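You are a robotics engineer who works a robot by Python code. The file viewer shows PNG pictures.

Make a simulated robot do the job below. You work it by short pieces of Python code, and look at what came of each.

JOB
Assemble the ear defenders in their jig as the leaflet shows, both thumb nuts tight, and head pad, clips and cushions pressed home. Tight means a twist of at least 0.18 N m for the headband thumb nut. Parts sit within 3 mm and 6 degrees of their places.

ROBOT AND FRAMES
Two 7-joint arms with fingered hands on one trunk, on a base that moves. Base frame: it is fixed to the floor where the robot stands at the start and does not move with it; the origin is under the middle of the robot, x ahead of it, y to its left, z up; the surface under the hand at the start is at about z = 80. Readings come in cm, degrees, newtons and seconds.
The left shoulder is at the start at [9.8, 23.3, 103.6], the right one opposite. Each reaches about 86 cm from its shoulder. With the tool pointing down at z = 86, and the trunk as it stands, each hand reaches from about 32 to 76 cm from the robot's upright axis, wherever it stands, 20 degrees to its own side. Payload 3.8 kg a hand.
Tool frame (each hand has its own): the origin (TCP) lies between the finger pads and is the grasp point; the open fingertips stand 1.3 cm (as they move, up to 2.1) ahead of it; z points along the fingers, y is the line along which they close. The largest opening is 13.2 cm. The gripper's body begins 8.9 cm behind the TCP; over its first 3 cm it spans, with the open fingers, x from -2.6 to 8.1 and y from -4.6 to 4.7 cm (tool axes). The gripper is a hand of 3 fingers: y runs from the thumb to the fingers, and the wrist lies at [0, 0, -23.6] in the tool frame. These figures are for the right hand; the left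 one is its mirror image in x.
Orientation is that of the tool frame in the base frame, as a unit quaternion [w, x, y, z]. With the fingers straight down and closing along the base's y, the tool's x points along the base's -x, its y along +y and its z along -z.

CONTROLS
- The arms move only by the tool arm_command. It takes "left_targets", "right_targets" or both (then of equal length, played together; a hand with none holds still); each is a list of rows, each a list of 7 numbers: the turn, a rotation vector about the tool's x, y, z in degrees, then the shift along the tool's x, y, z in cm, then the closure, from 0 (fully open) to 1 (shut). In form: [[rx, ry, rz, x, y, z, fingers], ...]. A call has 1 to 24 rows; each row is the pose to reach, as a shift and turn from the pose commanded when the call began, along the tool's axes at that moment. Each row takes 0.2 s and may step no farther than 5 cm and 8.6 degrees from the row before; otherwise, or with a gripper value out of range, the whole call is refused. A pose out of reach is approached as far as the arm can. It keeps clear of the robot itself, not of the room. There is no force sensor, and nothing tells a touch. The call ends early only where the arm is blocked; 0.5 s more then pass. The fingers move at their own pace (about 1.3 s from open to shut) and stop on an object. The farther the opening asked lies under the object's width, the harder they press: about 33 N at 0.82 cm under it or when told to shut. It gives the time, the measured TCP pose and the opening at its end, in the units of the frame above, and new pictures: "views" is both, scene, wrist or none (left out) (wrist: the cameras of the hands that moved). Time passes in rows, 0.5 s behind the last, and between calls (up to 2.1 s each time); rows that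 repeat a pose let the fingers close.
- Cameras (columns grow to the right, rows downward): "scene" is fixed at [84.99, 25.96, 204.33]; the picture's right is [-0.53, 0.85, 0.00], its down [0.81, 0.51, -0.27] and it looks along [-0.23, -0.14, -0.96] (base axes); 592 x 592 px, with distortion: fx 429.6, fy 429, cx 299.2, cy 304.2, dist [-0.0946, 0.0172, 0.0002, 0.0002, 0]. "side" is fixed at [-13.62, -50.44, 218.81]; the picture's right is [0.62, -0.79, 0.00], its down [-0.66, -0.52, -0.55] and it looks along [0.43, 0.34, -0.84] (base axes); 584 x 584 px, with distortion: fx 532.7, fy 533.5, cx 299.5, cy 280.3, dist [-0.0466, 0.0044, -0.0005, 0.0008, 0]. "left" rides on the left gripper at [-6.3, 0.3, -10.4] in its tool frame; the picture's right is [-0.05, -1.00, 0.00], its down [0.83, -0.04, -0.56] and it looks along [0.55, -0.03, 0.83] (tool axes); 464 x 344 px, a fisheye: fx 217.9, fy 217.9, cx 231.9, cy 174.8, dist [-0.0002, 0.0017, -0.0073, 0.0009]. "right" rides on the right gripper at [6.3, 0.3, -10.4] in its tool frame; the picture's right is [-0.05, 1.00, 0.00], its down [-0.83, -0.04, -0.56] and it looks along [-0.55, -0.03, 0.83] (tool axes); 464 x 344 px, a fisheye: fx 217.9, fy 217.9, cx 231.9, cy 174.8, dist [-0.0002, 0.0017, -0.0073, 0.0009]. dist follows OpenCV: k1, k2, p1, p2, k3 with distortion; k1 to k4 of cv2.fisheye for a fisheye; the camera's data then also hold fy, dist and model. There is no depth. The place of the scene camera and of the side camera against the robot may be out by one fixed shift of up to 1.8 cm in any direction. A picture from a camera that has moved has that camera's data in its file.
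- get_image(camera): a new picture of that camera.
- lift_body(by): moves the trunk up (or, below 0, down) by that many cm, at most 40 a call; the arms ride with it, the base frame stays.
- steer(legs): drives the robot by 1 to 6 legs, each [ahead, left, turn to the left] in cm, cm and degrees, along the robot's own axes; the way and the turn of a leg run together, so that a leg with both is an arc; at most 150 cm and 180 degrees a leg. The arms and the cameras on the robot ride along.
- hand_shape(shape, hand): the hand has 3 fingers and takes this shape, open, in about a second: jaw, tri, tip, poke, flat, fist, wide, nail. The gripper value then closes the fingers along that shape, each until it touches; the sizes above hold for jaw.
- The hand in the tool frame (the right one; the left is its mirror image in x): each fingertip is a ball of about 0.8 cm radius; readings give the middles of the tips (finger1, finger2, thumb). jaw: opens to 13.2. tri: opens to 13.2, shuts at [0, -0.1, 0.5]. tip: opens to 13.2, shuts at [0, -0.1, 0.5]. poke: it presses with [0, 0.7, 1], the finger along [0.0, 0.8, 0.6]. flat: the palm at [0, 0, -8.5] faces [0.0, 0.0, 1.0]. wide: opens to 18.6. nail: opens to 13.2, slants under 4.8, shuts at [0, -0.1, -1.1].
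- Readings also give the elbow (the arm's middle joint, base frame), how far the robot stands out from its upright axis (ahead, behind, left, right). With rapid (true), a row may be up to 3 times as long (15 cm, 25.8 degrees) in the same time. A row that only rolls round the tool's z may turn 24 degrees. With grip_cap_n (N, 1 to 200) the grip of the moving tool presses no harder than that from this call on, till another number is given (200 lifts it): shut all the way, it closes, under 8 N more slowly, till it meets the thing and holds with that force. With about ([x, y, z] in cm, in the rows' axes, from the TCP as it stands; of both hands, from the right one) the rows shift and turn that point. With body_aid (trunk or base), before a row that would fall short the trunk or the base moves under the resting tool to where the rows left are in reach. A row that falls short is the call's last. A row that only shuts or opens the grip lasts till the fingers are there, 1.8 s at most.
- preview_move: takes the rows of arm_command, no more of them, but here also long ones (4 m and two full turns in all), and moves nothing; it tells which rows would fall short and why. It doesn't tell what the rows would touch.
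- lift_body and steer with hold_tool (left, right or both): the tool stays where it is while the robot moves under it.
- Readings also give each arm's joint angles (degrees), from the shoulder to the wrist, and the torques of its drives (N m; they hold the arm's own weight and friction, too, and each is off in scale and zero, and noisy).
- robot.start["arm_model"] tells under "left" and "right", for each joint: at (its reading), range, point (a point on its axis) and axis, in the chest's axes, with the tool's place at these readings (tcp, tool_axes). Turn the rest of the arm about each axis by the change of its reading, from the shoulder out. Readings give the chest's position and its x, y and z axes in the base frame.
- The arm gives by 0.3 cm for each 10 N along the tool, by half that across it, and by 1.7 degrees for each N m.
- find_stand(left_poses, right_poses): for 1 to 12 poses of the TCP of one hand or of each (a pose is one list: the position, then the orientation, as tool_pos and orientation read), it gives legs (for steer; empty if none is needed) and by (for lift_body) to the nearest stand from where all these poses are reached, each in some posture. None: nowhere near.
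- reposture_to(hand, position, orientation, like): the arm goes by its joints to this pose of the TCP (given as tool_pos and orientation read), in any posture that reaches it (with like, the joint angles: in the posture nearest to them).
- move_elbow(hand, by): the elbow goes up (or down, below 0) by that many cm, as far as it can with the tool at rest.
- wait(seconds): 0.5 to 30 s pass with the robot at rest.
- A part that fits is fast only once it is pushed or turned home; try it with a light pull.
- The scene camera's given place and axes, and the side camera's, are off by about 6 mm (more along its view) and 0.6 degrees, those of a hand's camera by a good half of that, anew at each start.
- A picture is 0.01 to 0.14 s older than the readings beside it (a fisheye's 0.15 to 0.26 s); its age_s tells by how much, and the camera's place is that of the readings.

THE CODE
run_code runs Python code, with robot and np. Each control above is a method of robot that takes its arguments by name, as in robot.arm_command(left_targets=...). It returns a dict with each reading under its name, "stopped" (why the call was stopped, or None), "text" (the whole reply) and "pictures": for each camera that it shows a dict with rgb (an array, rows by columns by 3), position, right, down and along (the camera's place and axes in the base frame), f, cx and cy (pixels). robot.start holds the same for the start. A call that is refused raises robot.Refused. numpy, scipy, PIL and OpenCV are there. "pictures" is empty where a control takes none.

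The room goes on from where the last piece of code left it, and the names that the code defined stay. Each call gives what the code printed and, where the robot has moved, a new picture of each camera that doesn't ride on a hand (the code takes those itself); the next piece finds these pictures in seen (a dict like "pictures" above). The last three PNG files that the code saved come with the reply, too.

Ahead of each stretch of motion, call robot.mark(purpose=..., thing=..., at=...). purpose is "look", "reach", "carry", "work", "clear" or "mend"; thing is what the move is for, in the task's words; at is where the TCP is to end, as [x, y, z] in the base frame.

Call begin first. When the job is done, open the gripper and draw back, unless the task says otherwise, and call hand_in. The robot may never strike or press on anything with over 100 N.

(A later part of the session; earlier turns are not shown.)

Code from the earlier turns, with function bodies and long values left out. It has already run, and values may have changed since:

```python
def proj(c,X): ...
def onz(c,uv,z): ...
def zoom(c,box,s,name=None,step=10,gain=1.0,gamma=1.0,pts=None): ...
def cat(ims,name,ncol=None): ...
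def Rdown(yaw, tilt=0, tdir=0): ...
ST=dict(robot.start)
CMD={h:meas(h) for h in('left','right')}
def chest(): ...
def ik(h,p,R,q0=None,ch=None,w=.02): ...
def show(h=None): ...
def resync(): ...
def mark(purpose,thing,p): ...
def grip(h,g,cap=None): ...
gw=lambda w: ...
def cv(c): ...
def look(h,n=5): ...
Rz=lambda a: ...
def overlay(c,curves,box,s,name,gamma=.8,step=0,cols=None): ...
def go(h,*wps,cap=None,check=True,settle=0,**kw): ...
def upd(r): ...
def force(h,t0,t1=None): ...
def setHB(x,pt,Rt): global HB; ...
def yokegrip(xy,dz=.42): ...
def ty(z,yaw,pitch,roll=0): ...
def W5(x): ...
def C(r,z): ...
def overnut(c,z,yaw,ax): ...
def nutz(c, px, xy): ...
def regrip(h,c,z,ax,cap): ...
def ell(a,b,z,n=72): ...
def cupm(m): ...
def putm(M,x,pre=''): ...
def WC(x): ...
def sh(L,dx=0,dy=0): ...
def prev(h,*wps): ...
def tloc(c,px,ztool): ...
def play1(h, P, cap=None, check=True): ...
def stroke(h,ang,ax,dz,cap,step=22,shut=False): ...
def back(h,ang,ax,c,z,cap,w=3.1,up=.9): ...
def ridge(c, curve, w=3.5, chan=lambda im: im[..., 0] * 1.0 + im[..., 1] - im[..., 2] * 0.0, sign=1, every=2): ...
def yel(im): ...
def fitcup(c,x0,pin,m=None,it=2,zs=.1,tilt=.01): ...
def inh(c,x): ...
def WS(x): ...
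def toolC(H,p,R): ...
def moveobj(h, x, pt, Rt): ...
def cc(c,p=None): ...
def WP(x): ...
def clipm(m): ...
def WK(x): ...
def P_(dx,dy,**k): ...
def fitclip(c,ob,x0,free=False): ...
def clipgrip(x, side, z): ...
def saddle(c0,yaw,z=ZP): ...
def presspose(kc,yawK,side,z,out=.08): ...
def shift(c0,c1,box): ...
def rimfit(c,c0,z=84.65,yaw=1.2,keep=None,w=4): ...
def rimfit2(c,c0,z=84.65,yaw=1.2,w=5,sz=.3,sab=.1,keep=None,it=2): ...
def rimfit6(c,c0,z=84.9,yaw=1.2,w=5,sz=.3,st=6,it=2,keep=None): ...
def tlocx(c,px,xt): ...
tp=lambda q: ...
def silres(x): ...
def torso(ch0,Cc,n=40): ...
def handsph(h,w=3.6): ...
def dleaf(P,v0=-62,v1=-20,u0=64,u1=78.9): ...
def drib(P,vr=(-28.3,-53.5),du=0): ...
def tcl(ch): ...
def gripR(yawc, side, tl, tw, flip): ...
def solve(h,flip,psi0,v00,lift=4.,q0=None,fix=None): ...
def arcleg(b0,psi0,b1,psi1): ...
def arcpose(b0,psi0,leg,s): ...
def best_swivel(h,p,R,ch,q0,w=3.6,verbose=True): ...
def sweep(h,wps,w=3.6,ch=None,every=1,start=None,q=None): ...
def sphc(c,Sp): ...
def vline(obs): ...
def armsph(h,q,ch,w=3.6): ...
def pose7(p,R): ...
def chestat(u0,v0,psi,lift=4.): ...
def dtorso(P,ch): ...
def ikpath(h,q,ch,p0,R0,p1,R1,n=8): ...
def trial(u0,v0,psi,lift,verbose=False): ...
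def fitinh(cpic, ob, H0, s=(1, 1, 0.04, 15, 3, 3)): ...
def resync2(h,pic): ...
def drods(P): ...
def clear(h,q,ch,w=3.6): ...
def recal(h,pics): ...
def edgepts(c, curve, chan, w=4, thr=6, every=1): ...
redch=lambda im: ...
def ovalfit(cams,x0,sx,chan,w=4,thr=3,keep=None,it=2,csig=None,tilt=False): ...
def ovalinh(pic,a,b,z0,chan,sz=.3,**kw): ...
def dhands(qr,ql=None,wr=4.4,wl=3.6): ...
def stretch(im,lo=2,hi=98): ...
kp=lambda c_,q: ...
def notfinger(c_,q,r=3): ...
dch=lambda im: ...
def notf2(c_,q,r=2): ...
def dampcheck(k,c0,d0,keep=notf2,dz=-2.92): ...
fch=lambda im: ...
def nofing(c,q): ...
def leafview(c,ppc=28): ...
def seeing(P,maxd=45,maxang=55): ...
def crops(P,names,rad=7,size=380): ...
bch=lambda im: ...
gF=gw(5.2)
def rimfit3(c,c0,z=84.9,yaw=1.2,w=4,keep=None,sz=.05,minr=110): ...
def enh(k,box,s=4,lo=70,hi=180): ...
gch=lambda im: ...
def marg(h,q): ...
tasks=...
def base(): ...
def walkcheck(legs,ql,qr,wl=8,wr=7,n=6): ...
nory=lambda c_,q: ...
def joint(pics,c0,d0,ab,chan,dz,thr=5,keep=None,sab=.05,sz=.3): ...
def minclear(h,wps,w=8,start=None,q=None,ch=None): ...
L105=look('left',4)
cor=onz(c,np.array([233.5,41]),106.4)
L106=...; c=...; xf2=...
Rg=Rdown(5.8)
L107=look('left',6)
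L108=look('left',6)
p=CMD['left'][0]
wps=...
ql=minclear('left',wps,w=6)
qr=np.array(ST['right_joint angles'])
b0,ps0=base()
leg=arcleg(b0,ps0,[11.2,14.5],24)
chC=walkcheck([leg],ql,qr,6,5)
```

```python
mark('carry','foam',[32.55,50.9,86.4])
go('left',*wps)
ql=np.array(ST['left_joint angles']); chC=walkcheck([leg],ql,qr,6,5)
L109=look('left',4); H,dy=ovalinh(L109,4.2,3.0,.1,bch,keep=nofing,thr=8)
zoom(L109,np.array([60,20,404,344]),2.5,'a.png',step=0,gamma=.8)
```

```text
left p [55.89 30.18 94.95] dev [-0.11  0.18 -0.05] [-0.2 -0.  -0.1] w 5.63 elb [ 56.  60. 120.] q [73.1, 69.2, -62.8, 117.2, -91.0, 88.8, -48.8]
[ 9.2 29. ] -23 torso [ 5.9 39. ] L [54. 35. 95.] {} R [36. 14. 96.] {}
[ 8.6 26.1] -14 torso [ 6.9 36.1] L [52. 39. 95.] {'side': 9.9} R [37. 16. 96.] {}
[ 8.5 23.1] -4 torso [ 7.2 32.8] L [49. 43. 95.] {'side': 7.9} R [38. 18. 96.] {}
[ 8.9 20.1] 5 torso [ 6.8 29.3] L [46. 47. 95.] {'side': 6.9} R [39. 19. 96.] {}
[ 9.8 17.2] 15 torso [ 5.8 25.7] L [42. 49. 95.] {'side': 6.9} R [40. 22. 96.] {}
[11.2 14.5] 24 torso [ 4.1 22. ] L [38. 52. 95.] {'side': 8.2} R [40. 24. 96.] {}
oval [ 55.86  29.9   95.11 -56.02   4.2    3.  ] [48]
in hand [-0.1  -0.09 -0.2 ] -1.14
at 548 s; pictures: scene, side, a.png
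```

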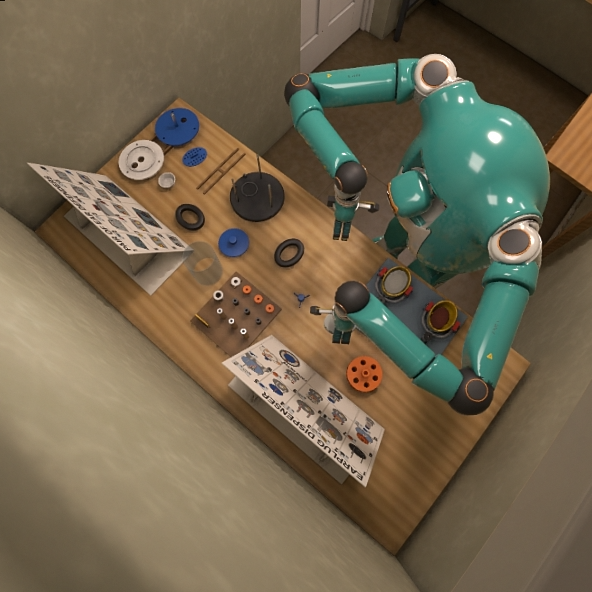

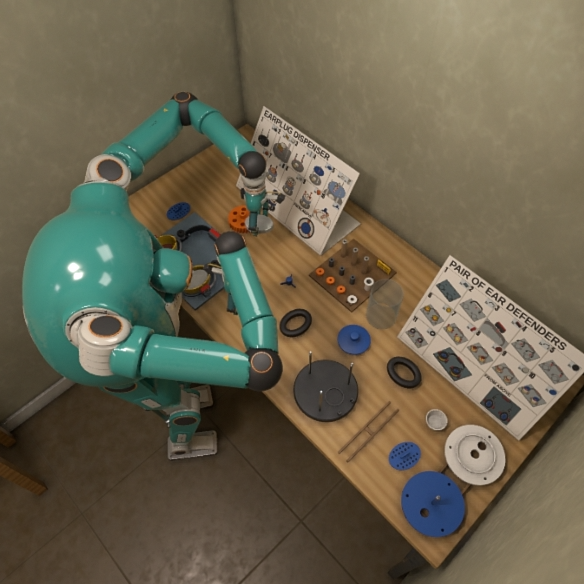

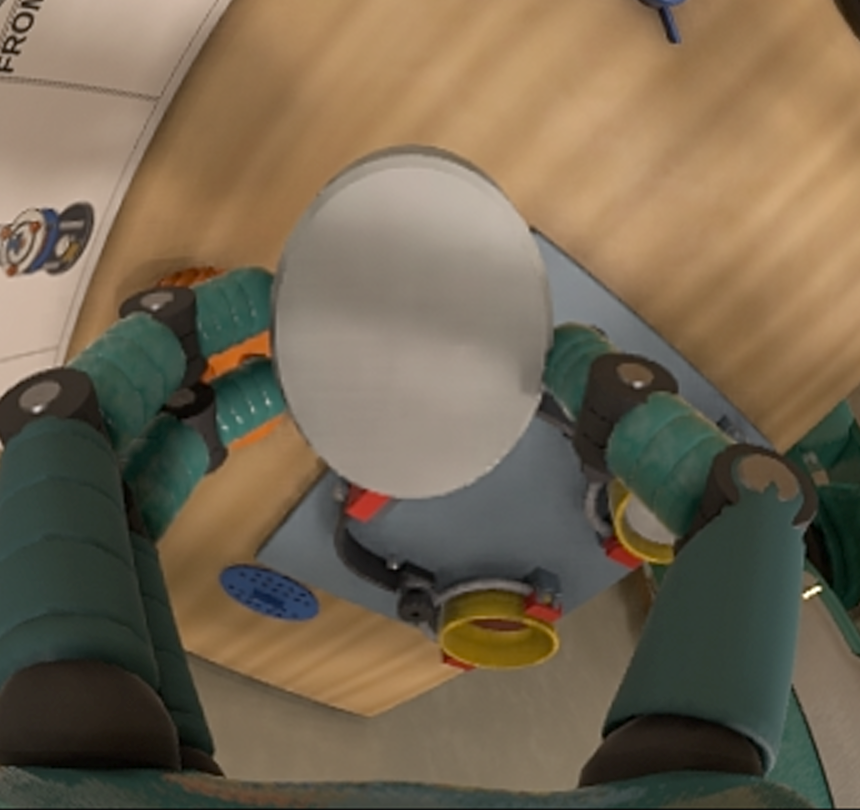

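```python
r=upd(robot.steer(legs=[leg])); print(r['stopped']); resync(); show(); print(base(),tcl(chest()))
L110=look('left',6); R113=look('right',4); resync2('left',L110); resync2('right',R113)
Rl=Rdown(2.2)
wps=[([33.3,51,90],Rl,gF,3),([32.5,50.95,87.6],Rl,gF,2)]
ql=minclear('left',wps,w=6); print(dhands(np.array(ST['right_joint angles']),ql,5,6))
zoom(L110,np.array([60,20,404,344]),2.5,'a.png',step=0,gamma=.8)
```

```text
None
left p [38.12 51.63 95.08] dev [0. 0. 0.] [0. 0. 0.] w 5.6 elb [ 13.  68. 119.] q [73.0, 69.2, -62.7, 117.2, -91.0, 88.7, -49.1]
right p [40.46 23.66 95.9 ] dev [0. 0. 0.] [0. 0. 0.] w 5.02 elb [ 54.  -2. 115.] q [80.3, 37.1, -63.0, 122.9, 85.9, -99.1, 34.5]
base [11.2 14.8] 15.2 chest [  9.4  14.1 118.5] [0.9577, 0.2668, -0.1074] [-48.4, -0.3] t 550.4
(array([11.21356659, 14.8271381 ,  0.        ]), 23.34) (np.float64(3.715881893016544), np.float64(21.89916384387262), np.float64(60.09937661351635))
{'side': (7.3, [33.0, 51.0, 90.0])} ikerr 0.0 q [  63.   73.  -67.  127. -101.   81.  -44.]
15.866927305779061
at 550 s; pictures: scene, side, a.png
```

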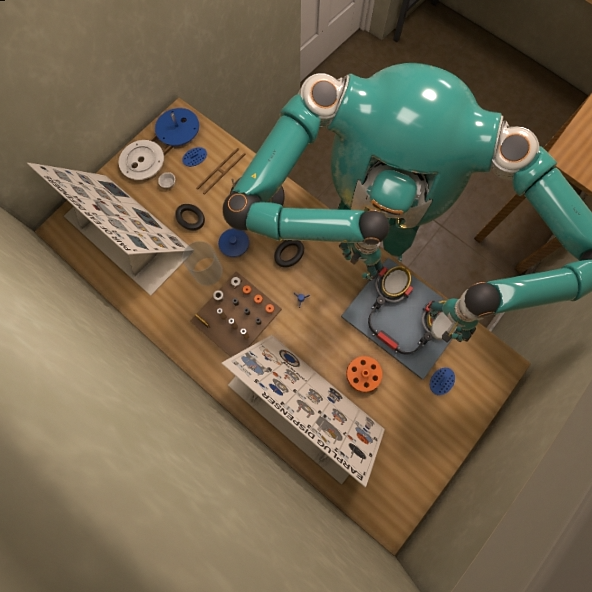

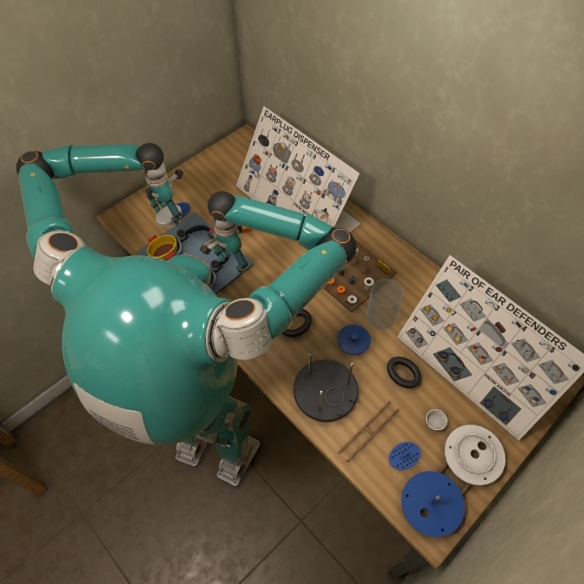

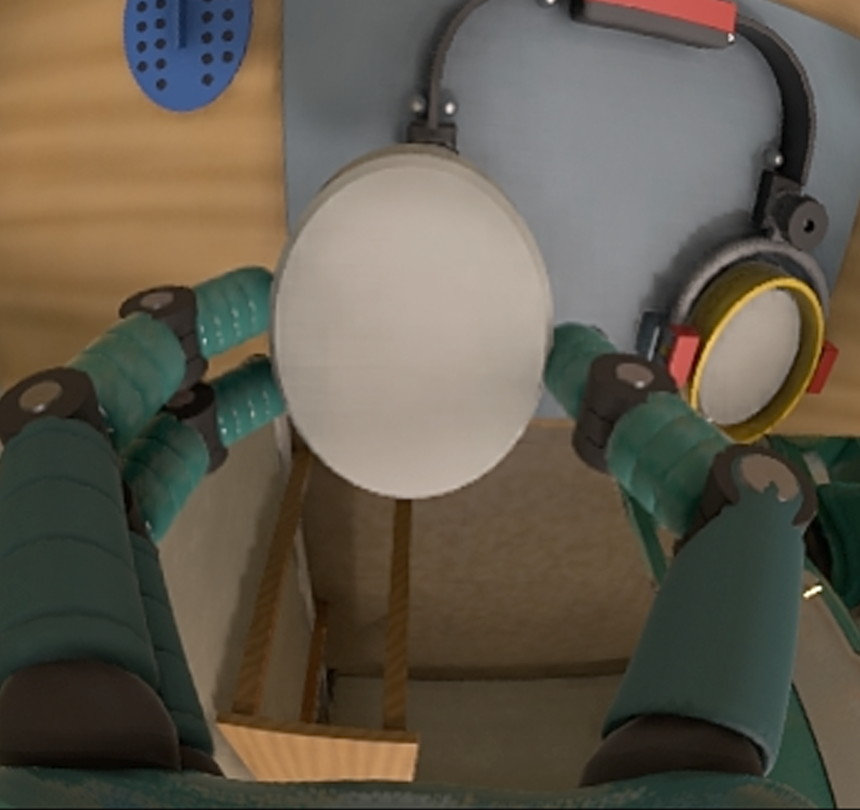

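```python
go('left',*wps,settle=1)
L111=look('left',8); c=cv(L111)
x_,cu,pts=rimfit3(c,[32.55,50.9]); print(x_.round(2),len(pts))
print(L111['tool'][0],L111['cmd'][0],L111['read'][0])
# flat top outline in the hand, from the picture with the clearest edge
H,dy=ovalinh(L108,4.2,3.0,.1,bch,sz=.05,keep=nofing,thr=8)
p,R=L111['tool']; top=ell(4.2,3.0,0)@Rz(np.degrees(np.arctan2(R[1,1],R[0,1]))-90+dy).T+p+R@H
print(top[:-1].mean(0).round(2))
overlay(c,[cu,top,top-[0,0,1.55]],np.array([100,20,364,264]),4,'a.png',gamma=.8)
```

```text
left p [32.8  50.99 88.46] dev [0.3  0.04 0.86] [-0.3 -0.6  0. ] w 5.6 elb [  9.  69. 117.] q [62.9, 73.4, -65.7, 127.1, -100.5, 81.3, -43.7]
[32.73 50.82 84.91  1.48] 19
[32.85000684 50.87555599 88.30093504] [32.5  50.95 87.6 ] [32.80094713 50.98806593 88.46      ]
oval [82.38 65.29 81.8   4.2   4.2   3.  ] [56]
in hand [-0.07 -0.05 -0.17] -1.35
[32.92 50.82 88.47]
at 553 s; pictures: scene, side, a.png
```

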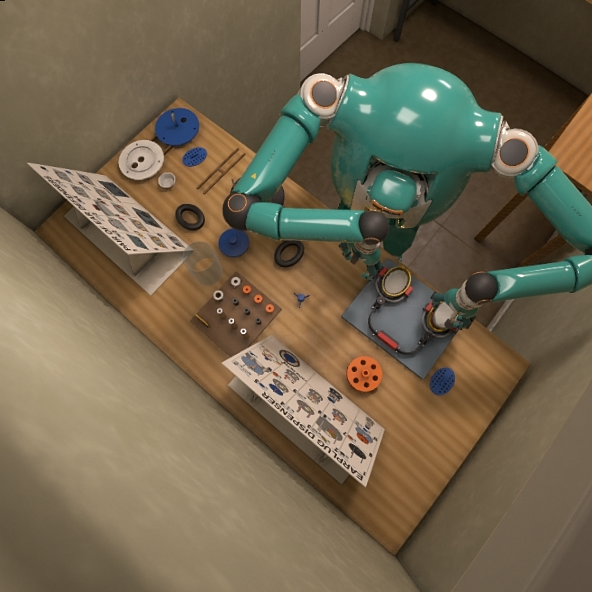

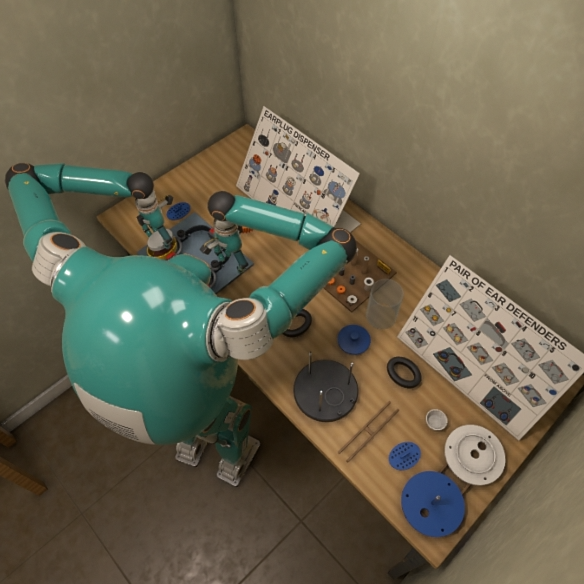

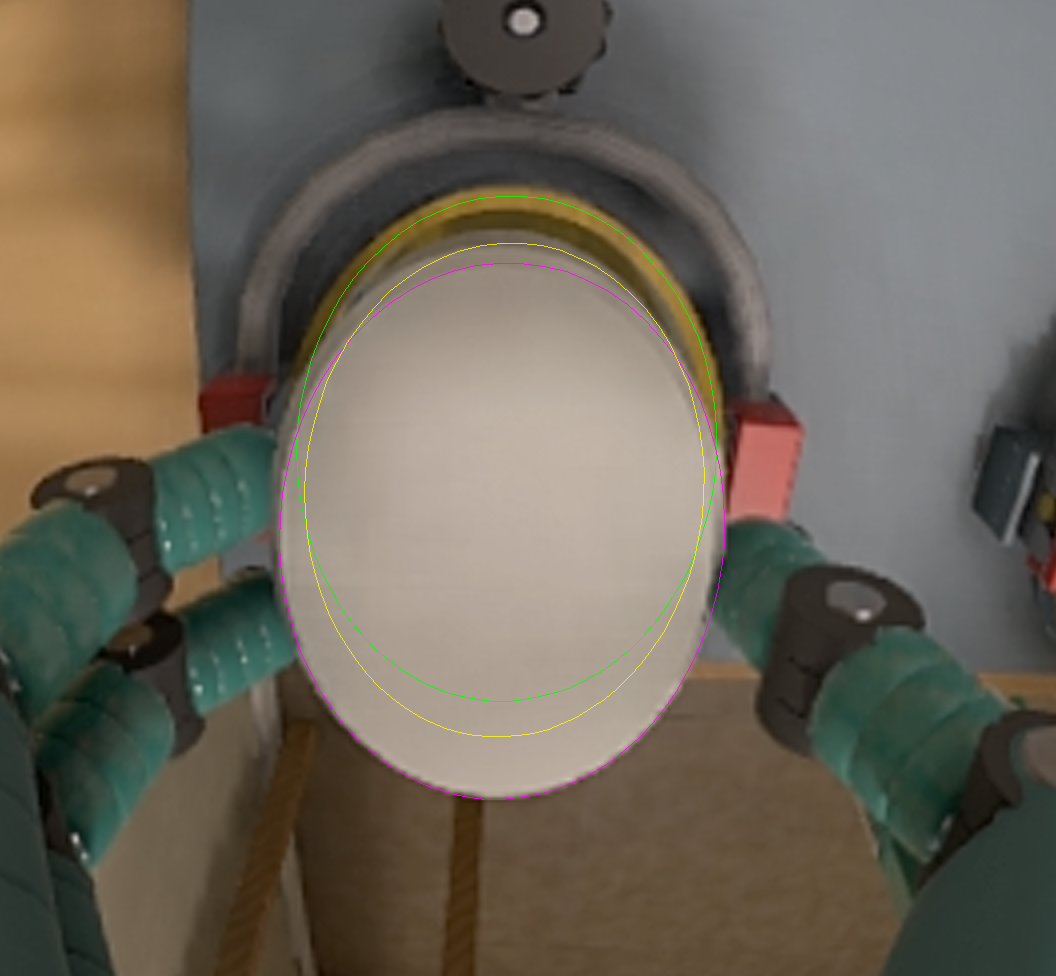

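```python
recal('left',[L111])
pc=CMD['left'][0].copy(); pr=np.r_[pc[0]-.13,pc[1],86.36]; Rl=Rdown(2.4)
go('left',(pr,Rl,gF,.8),settle=1)
L112=look('left',8); c=cv(L112)
x_,cu,pts=rimfit3(c,[32.6,50.85]); print(x_.round(2),len(pts))
print(L112['tool'][0],L112['cmd'][0],L112['read'][0])
p,R=L112['tool']; yw=np.degrees(np.arctan2(R[1,1],R[0,1]))-90+dy; top=ell(4.2,3.0,0)@Rz(yw).T+p+R@H
print((p+R@H).round(2),yw)
overlay(c,[cu,top],np.array([100,20,364,264]),4,'a.png',gamma=.8)
```

```text
recal [ 0.33 -0.02  0.78  0.22 -0.59  0.02]
left p [32.66 51.11 86.49] dev [-0.03  0.18  0.13] [ 0.1 -0.1  0.1] w 5.6 elb [  9.  69. 116.] q [61.0, 72.3, -66.9, 125.7, -102.8, 79.9, -44.3]
[32.72 50.82 84.89  0.85] 19
[32.67112413 50.92793749 86.3366029 ] [32.69547698 50.93181096 86.36      ] [32.66233319 51.10966436 86.49      ]
[32.74 50.88 86.51] 0.9712285100645568
at 554 s; pictures: scene, side, a.png
```

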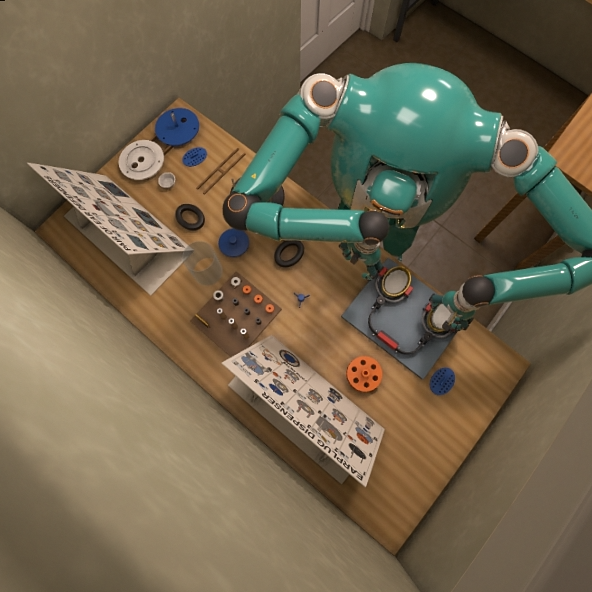

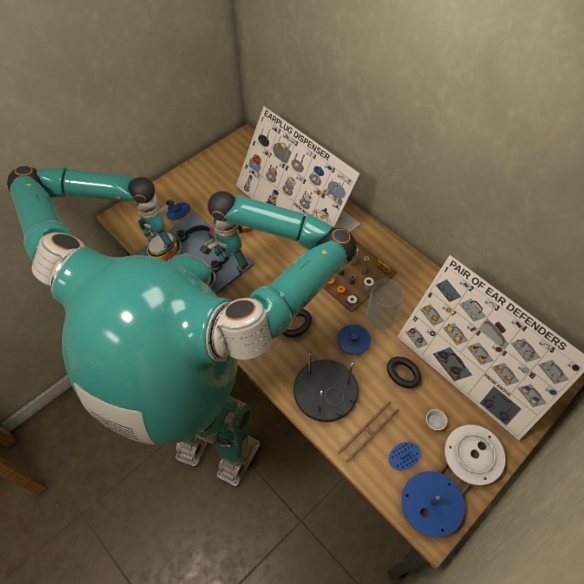

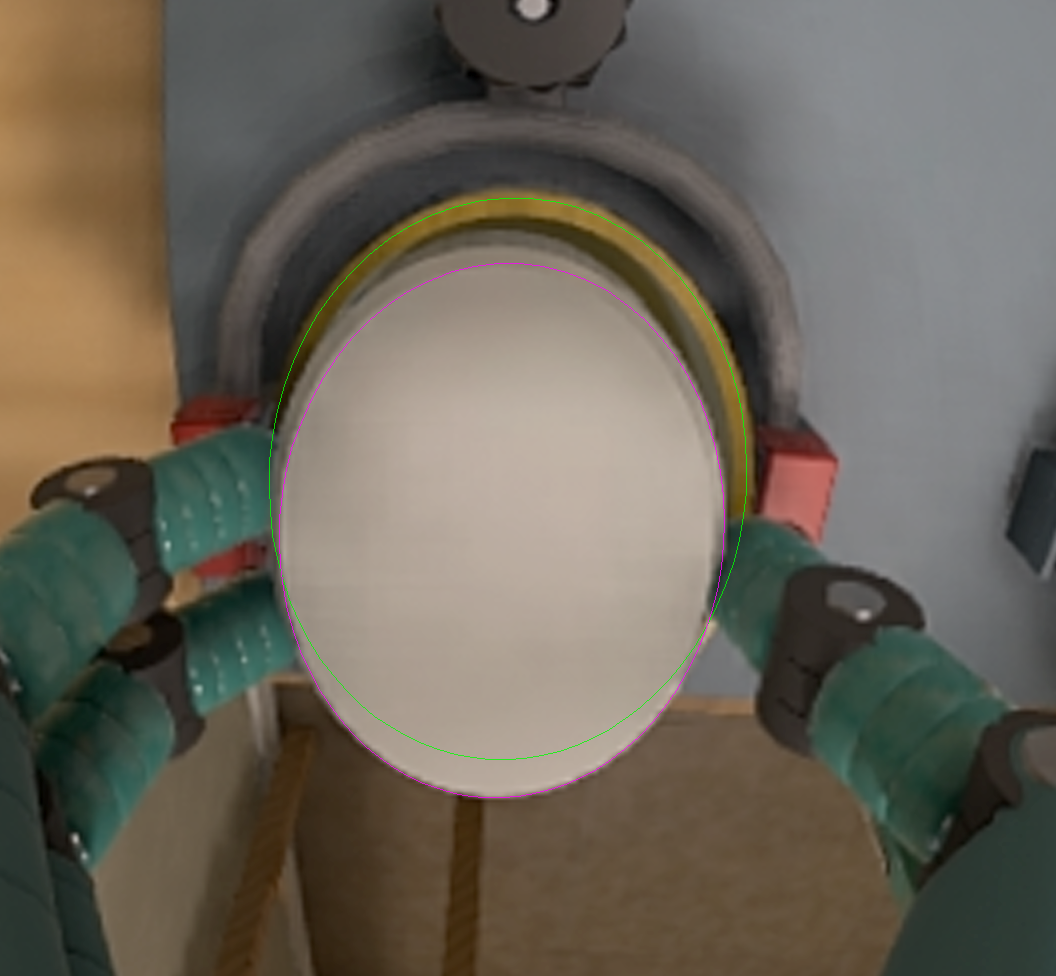

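```python
grip('left',gw(7.4))
L113=look('left',8); c=cv(L113)
x_,cu,pts=rimfit3(c,[32.65,50.85],sz=.15); print(x_.round(2),len(pts))
xf,cuf=ovalfit([c],np.r_[x_[:2],x_[2]-1.35,1,4.2,3.0],[1,1,.3,10,.02,.02],bch,w=5,thr=8,keep=nofing,it=3); print((xf[:4]-x_).round(2))
box=np.array([140,40,320,230])
cat([overlay(c,[cu,cuf],box,4,None,gamma=.7),zoom(c,box,4,None,step=0,gamma=.7)],'a.png')
```

```text
left p [32.67 51.1  86.51] dev [-0.02  0.17  0.15] [-0.  -0.1  0.2] w 7.18 elb [  9.  69. 116.] q [61.0, 72.3, -66.9, 125.7, -102.8, 79.9, -44.3]
  tips [[-1.2, 4.5, 0.49], [1.17, 4.35, 0.54], [-0.04, -4.66, 0.39]]
[32.67 50.8  84.98  1.93] 67
oval [32.62 50.81 83.62  2.04  4.2   2.99] [71]
[-0.05  0.01 -1.37  0.11]
at 555 s; pictures: scene, side, a.png
```

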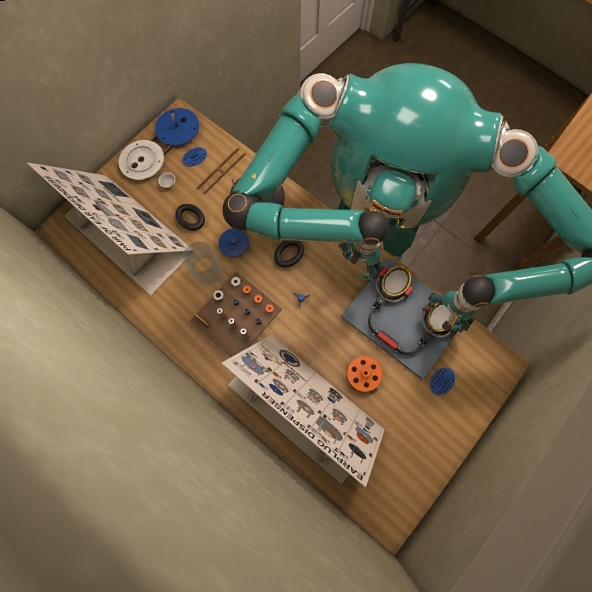

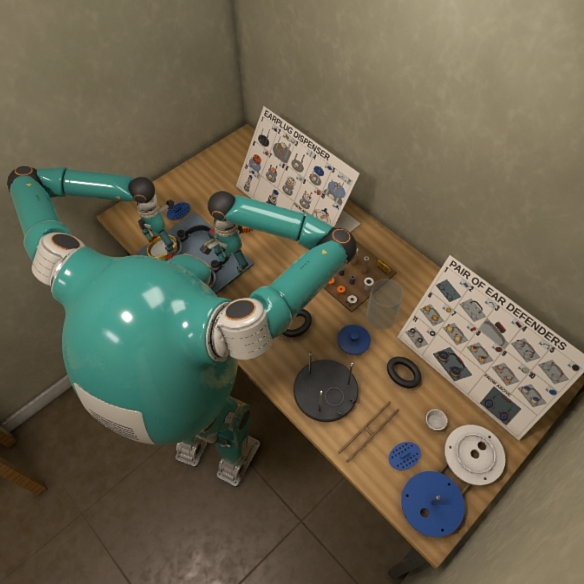

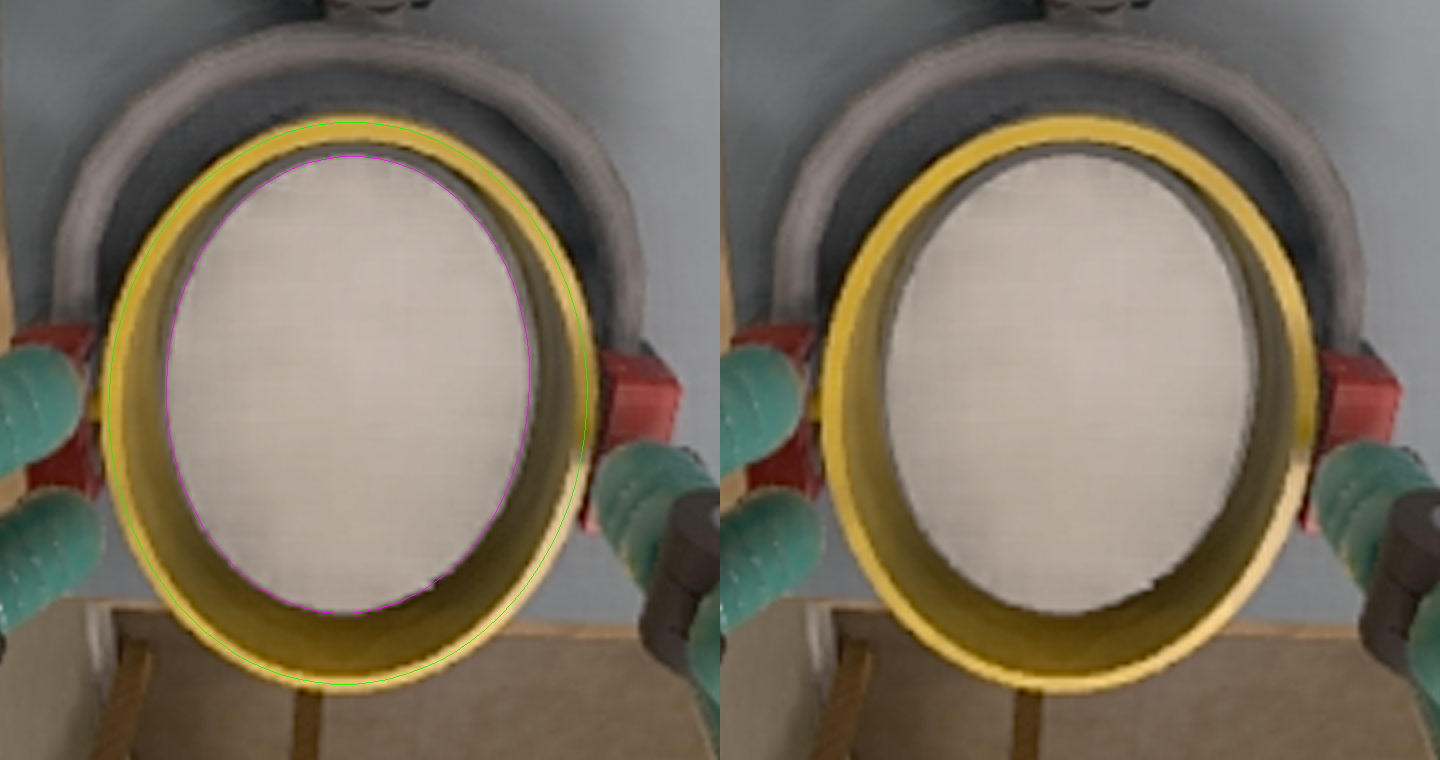

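```python
l=seeing([46.7,62.7,80.6],40,62); print(l)
names=[x[0] for x in sorted(l,key=lambda x:x[1])][:12]
cat(crops([46.7,62.7,80.6],names,rad=5.5),'a.png',4)
```

```text
[('L1', 38.0, 41.0, 69.0), ('L2', 22.0, 35.0, 60.0), ('L3', 17.0, 54.0, 40.0), ('L4', 17.0, 54.0, 40.0), ('L5', 31.0, 29.0, 28.0), ('L6', 31.0, 32.0, 24.0), ('L7', 32.0, 32.0, 23.0), ('L7b', 31.0, 33.0, 23.0), ('L8', 32.0, 18.0, 56.0), ('L9', 34.0, 7.0, 51.0), ('L10', 26.0, 31.0, 39.0), ('L11', 22.0, 40.0, 24.0), ('L12', 22.0, 40.0, 24.0), ('L13', 26.0, 30.0, 36.0), ('R19', 36.0, 59.0, 25.0), ('L20', 33.0, 58.0, 25.0), ('L21', 32.0, 61.0, 26.0), ('L23', 33.0, 49.0, 39.0), ('R16', 38.0, 56.0, 30.0), ('L24', 28.0, 27.0, 34.0), ('R17', 36.0, 58.0, 27.0), ('L25', 26.0, 35.0, 26.0), ('L26', 26.0, 35.0, 26.0), ('R18', 36.0, 60.0, 25.0), ('R20', 37.0, 52.0, 24.0), ('R22', 36.0, 59.0, 25.0), ('L27', 26.0, 35.0, 26.0), ('L35', 28.0, 27.0, 34.0), ('R30', 35.0, 56.0, 31.0), ('L36', 26.0, 34.0, 26.0), ('R31', 34.0, 59.0, 27.0), ('R33', 34.0, 59.0, 27.0), ('R35', 34.0, 59.0, 27.0), ('R37', 34.0, 59.0, 27.0), ('R39', 34.0, 59.0, 27.0), ('R40', 35.0, 54.0, 26.0), ('R41', 38.0, 36.0, 23.0), ('R42', 38.0, 36.0, 23.0), ('R43', 36.0, 50.0, 25.0), ('R44', 35.0, 54.0, 25.0), ('R45', 34.0, 60.0, 26.0), ('R46', 38.0, 36.0, 23.0), ('R47', 34.0, 60.0, 26.0), ('L37', 26.0, 34.0, 26.0), ('L38', 25.0, 20.0, 45.0), ('L39', 24.0, 23.0, 41.0), ('L40', 23.0, 25.0, 40.0), ('L41', 17.0, 59.0, 62.0), ('L42', 24.0, 19.0, 37.0), ('L43', 23.0, 24.0, 40.0), ('L44', 23.0, 24.0, 39.0), ('L45', 23.0, 25.0, 39.0), ('L46', 23.0, 24.0, 40.0), ('L47', 23.0, 24.0, 40.0), ('L48', 22.0, 40.0, 43.0), ('L49', 16.0, 61.0, 63.0), ('L50', 16.0, 61.0, 63.0), ('L51', 18.0, 53.0, 52.0), ('L52', 24.0, 43.0, 59.0), ('L53', 24.0, 43.0, 59.0), ('L54', 24.0, 43.0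, 59.0), ('L57', 27.0, 36.0, 35.0), ('L58', 27.0, 38.0, 32.0), ('L59', 21.0, 18.0, 48.0), ('L60', 18.0, 22.0, 37.0), ('L61', 18.0, 22.0, 38.0), ('L62', 19.0, 18.0, 43.0), ('L63', 23.0, 45.0, 42.0), ('L64', 23.0, 47.0, 40.0), ('L65', 23.0, 47.0, 40.0), ('L66', 23.0, 49.0, 44.0), ('L67', 22.0, 50.0, 43.0), ('L68', 22.0, 49.0, 44.0), ('L69', 23.0, 50.0, 43.0), ('L70', 23.0, 47.0, 39.0), ('L71', 23.0, 47.0, 40.0), ('L72', 15.0, 31.0, 46.0), ('L73', 32.0, 32.0, 29.0), ('L74', 31.0, 33.0, 27.0), ('L75', 32.0, 28.0, 30.0), ('L76', 32.0, 29.0, 28.0), ('L77', 32.0, 29.0, 28.0), ('L78', 31.0, 33.0, 27.0), ('L79', 31.0, 33.0, 27.0), ('L80', 32.0, 33.0, 28.0), ('L81', 31.0, 34.0, 27.0), ('L82', 26.0, 27.0, 33.0), ('L83', 24.0, 33.0, 27.0), ('L84', 35.0, 44.0, 26.0), ('L85', 35.0, 45.0, 25.0), ('L86', 35.0, 46.0, 24.0), ('L87', 34.0, 48.0, 28.0), ('L88', 34.0, 50.0, 26.0), ('L89', 35.0, 44.0, 25.0), ('L90', 35.0, 44.0, 25.0), ('L91', 35.0, 45.0, 24.0), ('L92', 35.0, 51.0, 26.0), ('L93', 36.0, 42.0, 27.0), ('L94', 35.0, 44.0, 25.0), ('L95', 35.0, 45.0, 25.0), ('L96', 35.0, 44.0, 24.0), ('L97', 35.0, 44.0, 24.0), ('L98', 35.0, 44.0, 25.0), ('L99', 35.0, 45.0, 24.0), ('L100', 37.0, 29.0, 39.0), ('L101', 35.0, 41.0, 51.0), ('R74', 29.0, 29.0, 36.0), ('R75', 28.0, 30.0, 35.0), ('R76', 28.0, 30.0, 35.0), ('R77', 29.0, 27.0, 44.0), ('R78', 29.0, 38.0, 28.0), ('R79', 29.0, 39.0, 28.0), ('R80', 29.0, 41.0, 28.0), ('R80b', 29.0, 41.0, 28.0), ('R81', 28.0, 43.0, 28.0), ('R82', 31.0, 27.0, 33.0), ('R83', 29.0, 32.0, 27.0), ('R84', 29.0, 33.0, 27.0), ('R85', 29.0, 33.0, 27.0), ('R86', 29.0, 33.0, 27.0), ('R87', 29.0, 33.0, 27.0), ('R88', 30.0, 28.0, 43.0), ('R89', 29.0, 33.0, 27.0), ('R90', 29.0, 35.0, 26.0), ('R91', 29.0, 36.0, 27.0), ('R92', 30.0, 28.0, 43.0), ('R93', 30.0, 28.0, 43.0), ('R94',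 23.0, 24.0, 33.0), ('R95', 22.0, 26.0, 31.0), ('R96', 22.0, 26.0, 31.0), ('R97', 23.0, 26.0, 30.0), ('R98', 30.0, 28.0, 43.0), ('R103', 38.0, 50.0, 26.0), ('R104', 38.0, 51.0, 25.0), ('R105', 38.0, 51.0, 26.0), ('R109', 39.0, 50.0, 27.0), ('R110', 38.0, 50.0, 25.0), ('R111', 38.0, 50.0, 25.0), ('L103', 28.0, 45.0, 76.0), ('L110', 27.0, 47.0, 65.0)]
at 555 s; pictures: a.png
```

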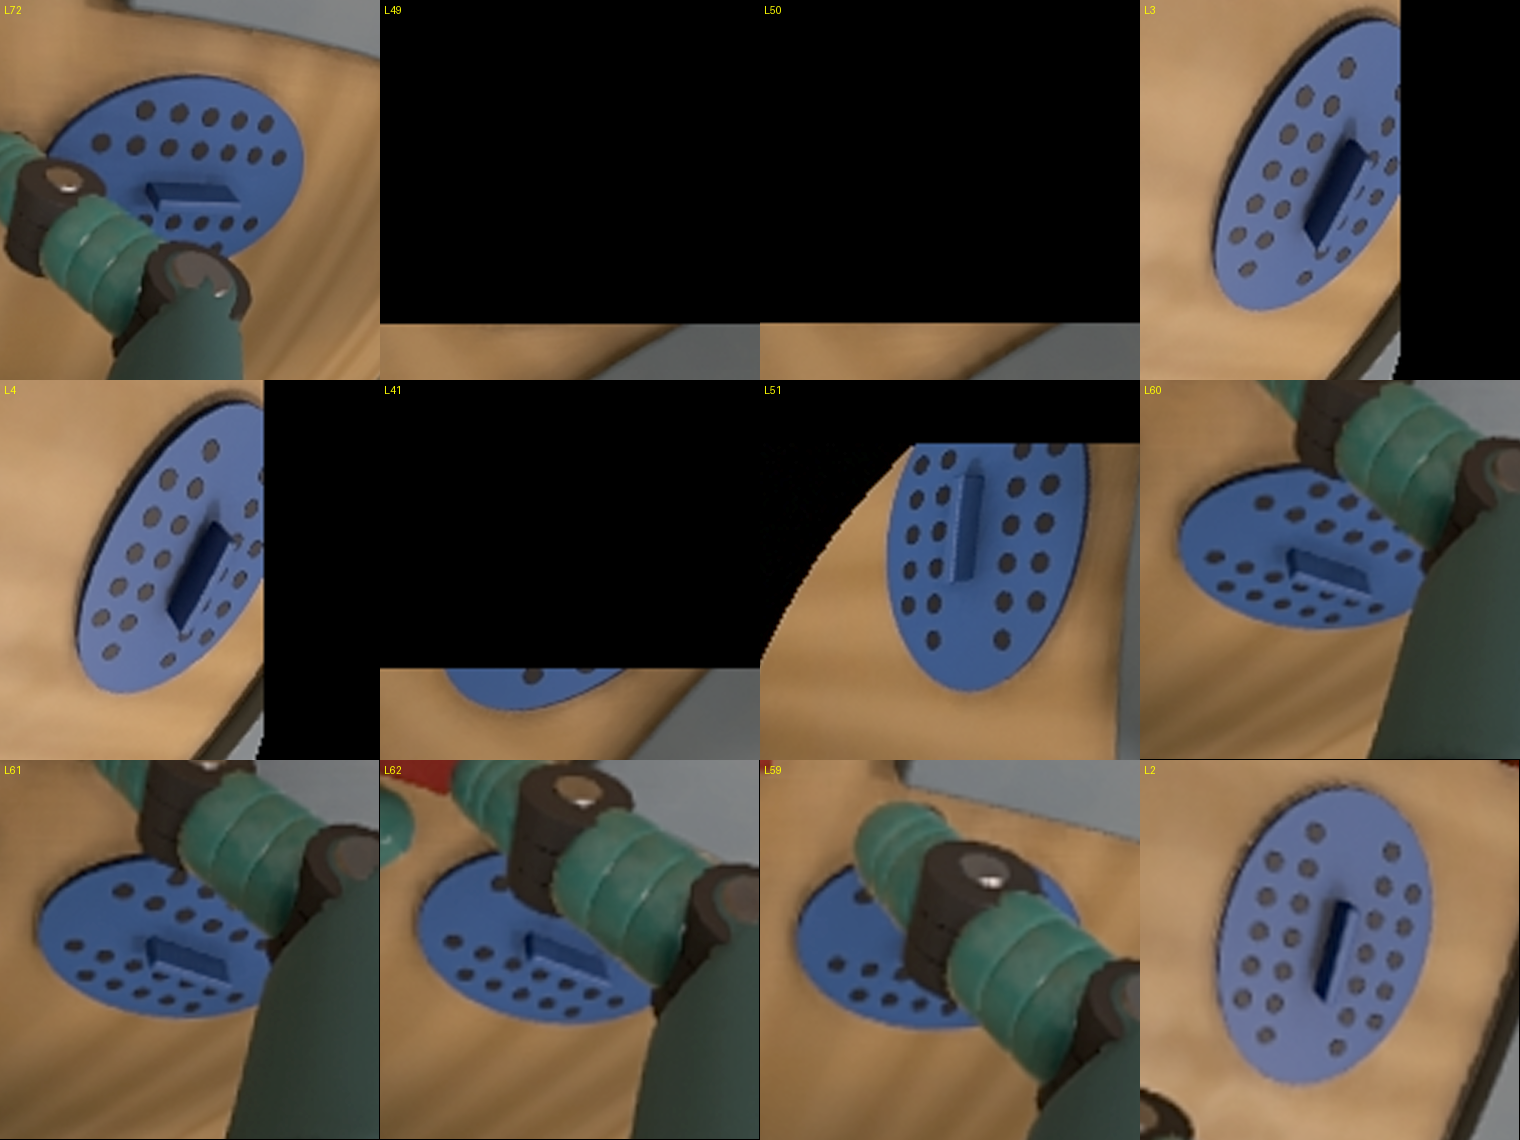

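```python
def ribbox(x,L=2.7,W=.3,Hh=1.0):
    R_=Rz(x[3]); P=lambda a,b,h:x[:3]+R_@[a*L/2,b*W/2,h*Hh]
    return [np.array([P(-1,-1,1),P(1,-1,1),P(1,1,1),P(-1,1,1),P(-1,-1,1)]),np.array([P(-1,-1,0),P(1,-1,0),P(1,1,0),P(-1,1,0),P(-1,-1,0)])]
def gkeep(c_,q,r=3):
    a=c_['rgb'][max(0,int(q[1])-r):int(q[1])+r+2,max(0,int(q[0])-r):int(q[0])+r+2].astype(float)
    return not ((a[...,1]>a[...,0]*1.1)&(a[...,1]>a[...,2]*1.02)).any()
ims=[];XG={}
for n in ('L72','L3','L60','L51','L2','R95'):
    c=cv(globals()[n]); xg,cg=ovalfit([c],np.r_[46.71,62.74,80.3,-1.7,4.42,3.22],[1,1,.001,10,.1,.1],gch,w=6,thr=10,keep=gkeep,it=3); XG[n]=xg
    cen=proj(c,xg[:3]+[0,0,.4]); r=c['f']*2.6/np.linalg.norm(xg[:3]-c['position'])
    ims.append(overlay(c,ribbox(xg),np.r_[cen-r,cen+r],480/(2*r),None,gamma=.6))
cat(ims,'a.png',3)
```

```text
oval [46.57 62.71 80.3  -4.05  4.5   3.23] [45]
oval [46.7  62.53 80.3  -0.41  4.51  3.32] [52]
oval [46.8  62.76 80.3  -3.11  4.46  3.26] [46]
oval [47.45 62.23 80.3   2.59  4.14  3.2 ] [35]
oval [46.75 62.62 80.3   0.78  4.46  3.29] [73]
oval [46.68 62.47 80.3   2.75  4.45  3.38] [73]
at 555 s; pictures: a.png
```

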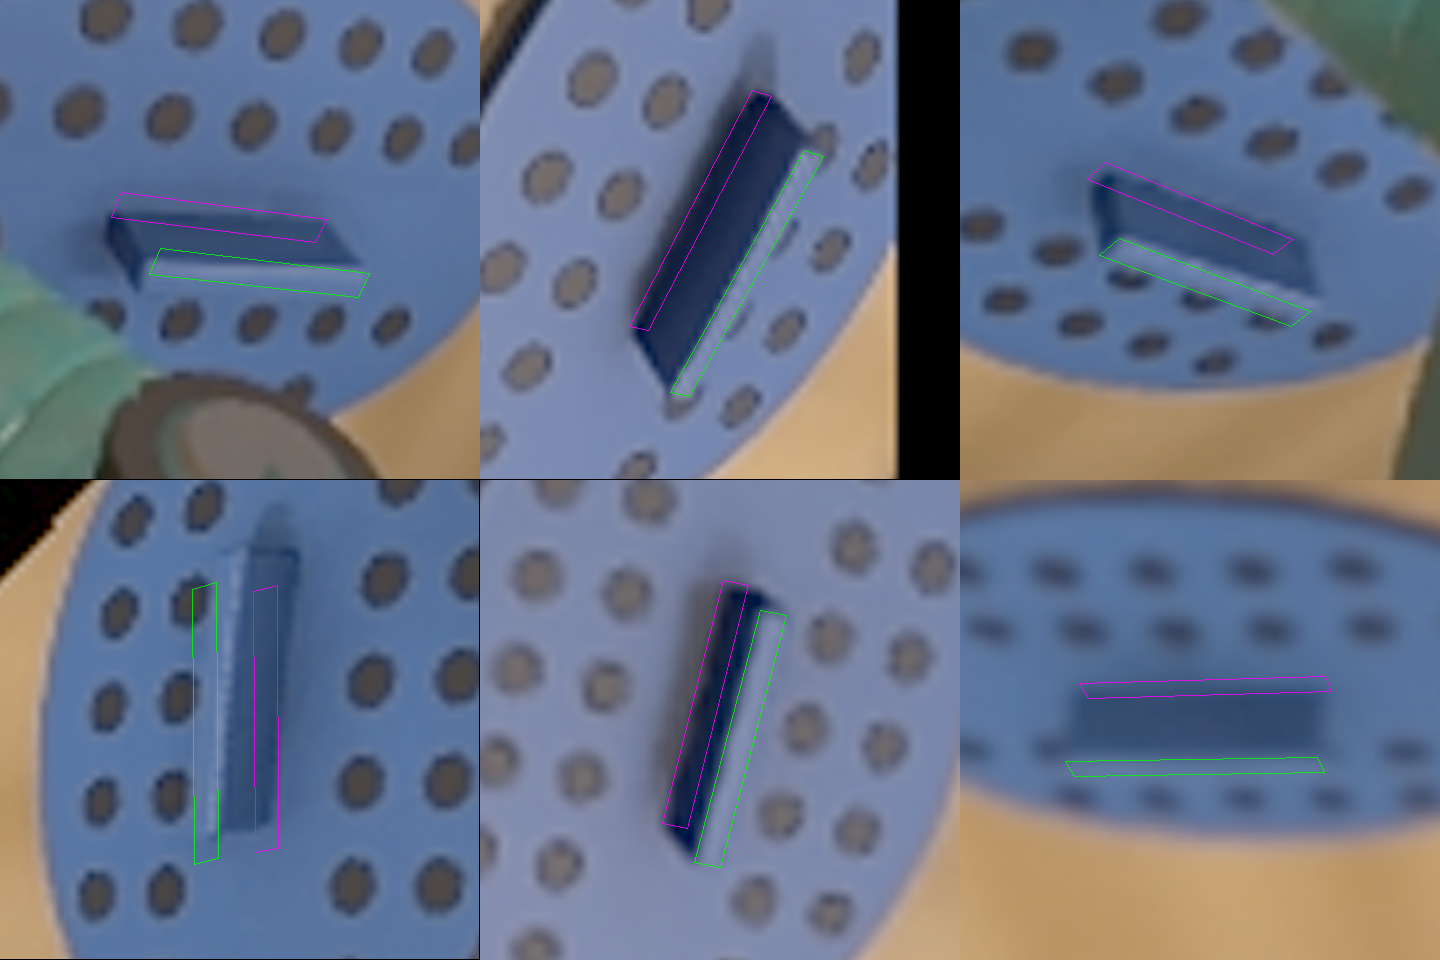

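```python
mark('reach','grille',[46.72,62.65,81.6])
Rg=Rdown(-.5); go_=gw(2.6)
wps=[(CMD['left'][0]+[.3,.3,2.5],Rl,gw(7.4),2),([42,59,88.5],Rg,gw(3.5),3),([46.7,62.65,84.2],Rg,go_,2)]
minclear('left',wps,w=None)
go('left',*wps,settle=1)
L114=look('left',6); c=cv(L114)
xg,cg=ovalfit([c],np.r_[46.71,62.7,80.3,-.5,4.46,3.26],[1,1,.05,10,.1,.1],gch,w=6,thr=10,keep=gkeep,it=3)
print(L114['tool'][0],L114['cmd'][0],L114['read'][0])
overlay(c,[cg]+ribbox(xg,2.8),np.array([130,40,334,230]),5,'a.png',gamma=.7)
```

```text
{'side': (7.2, [35.0, 53.0, 89.0])} ikerr 0.0 q [ 68.  57. -67.  80. -98.  80. -78.]
left p [46.67 62.68 84.27] dev [-0.03  0.03  0.07] [-0.1 -0.2  0.2] w 2.76 elb [ 17.  66. 113.] q [67.4, 57.3, -66.6, 80.0, -98.2, 79.8, -78.3]
oval [46.64 62.61 80.3   0.27  4.5   3.28] [51]
[46.5842451  62.62488817 84.26199285] [46.7  62.65 84.2 ] [46.66529176 62.67893622 84.27      ]
at 557 s; pictures: scene, side, a.png
```

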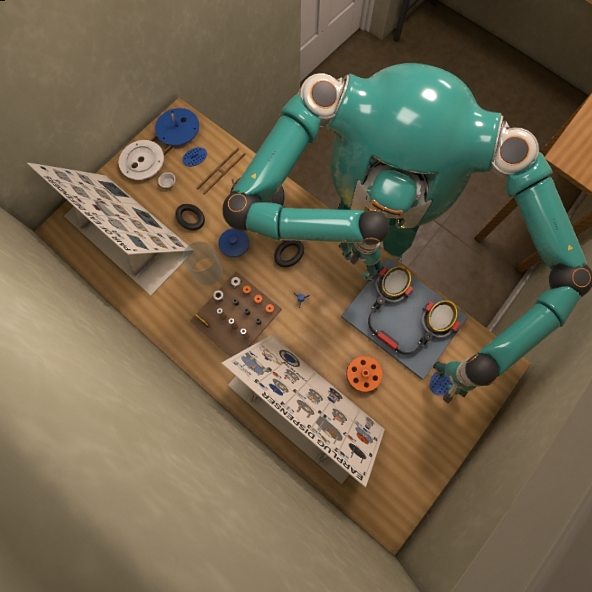

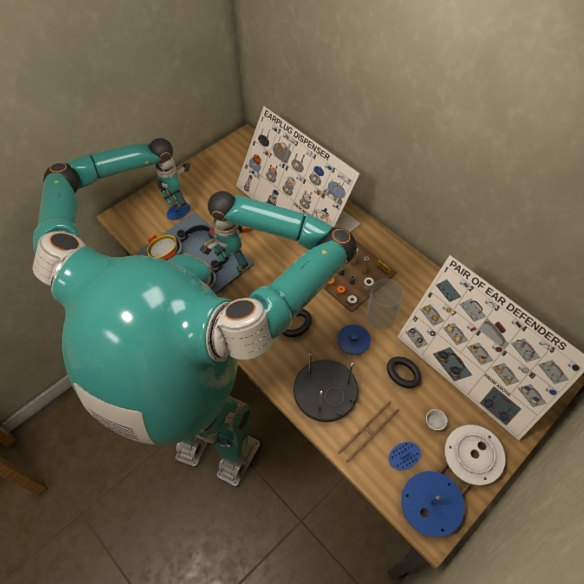

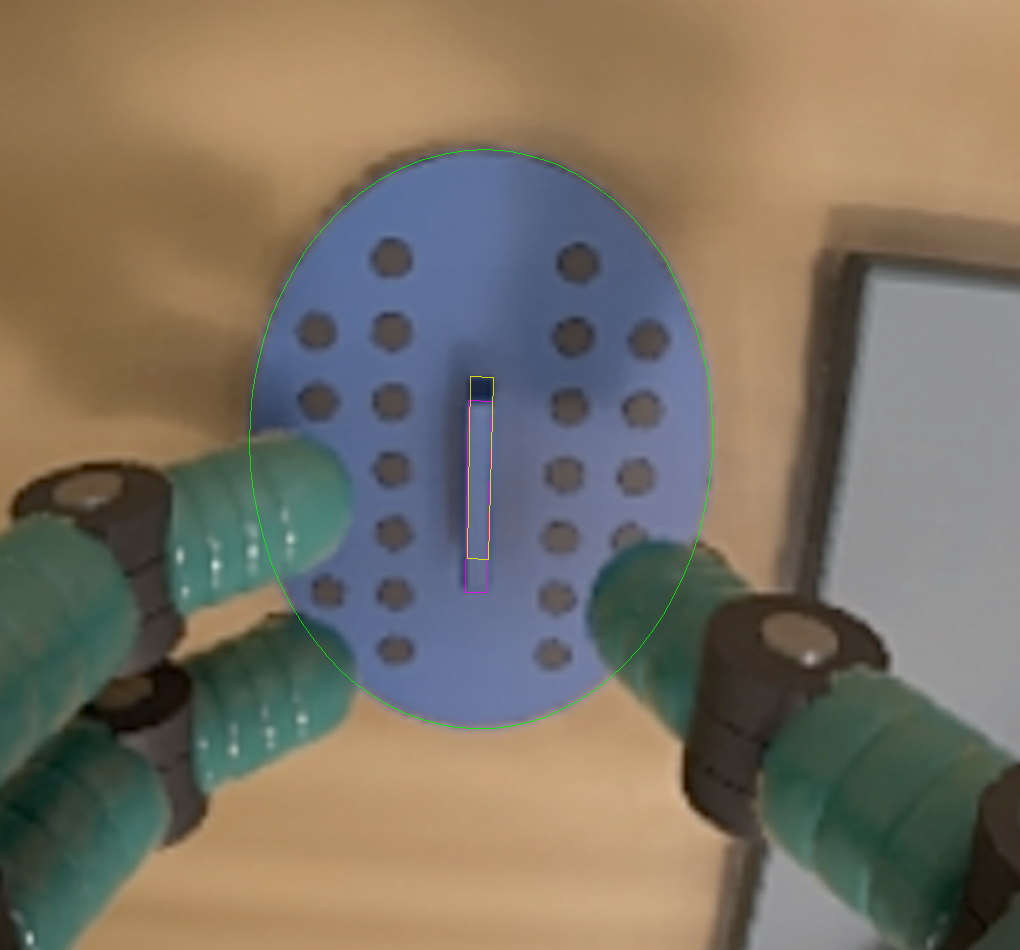

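```python
Rg=Rdown(.3); t0=np.array(ST['left_joint torques'])
go('left',([46.74,62.64,82.6],Rg,go_,1.5),([46.74,62.64,81.55],Rg,go_,.7),settle=1)
L115=look('left',6); c=cv(L115); print(force('left',t0).round(1),ST['left_fingertips'])
H,dy=ovalinh(L115,4.49,3.27,1.3,gch,w=6,thr=10,keep=gkeep)
print(L115['tool'][0],L115['cmd'][0],L115['read'][0])
zoom(L115,np.array([130,40,334,230]),5,'a.png',step=0,gamma=.7)
```

```text
left p [46.69 62.85 81.85] dev [-0.05  0.21  0.3 ] [-0.2 -0.2  0.3] w 2.57 elb [ 17.  66. 112.] q [65.8, 55.5, -67.4, 77.6, -99.6, 77.4, -78.4]
[-0.4  1.4  4.9] [[-1.24, 2.09, 0.5], [1.15, 2.13, 0.55], [0.05, -2.19, 0.46]]
oval [ 4.675e+01  6.266e+01  8.025e+01 -2.000e-02  4.490e+00  3.270e+00] [51]
in hand [ 0.   -0.12  1.46] -0.18
[46.74797457 62.77545814 81.71512178] [46.74 62.64 81.55] [46.69071731 62.85430309 81.85      ]
at 559 s; pictures: scene, side, a.png
```

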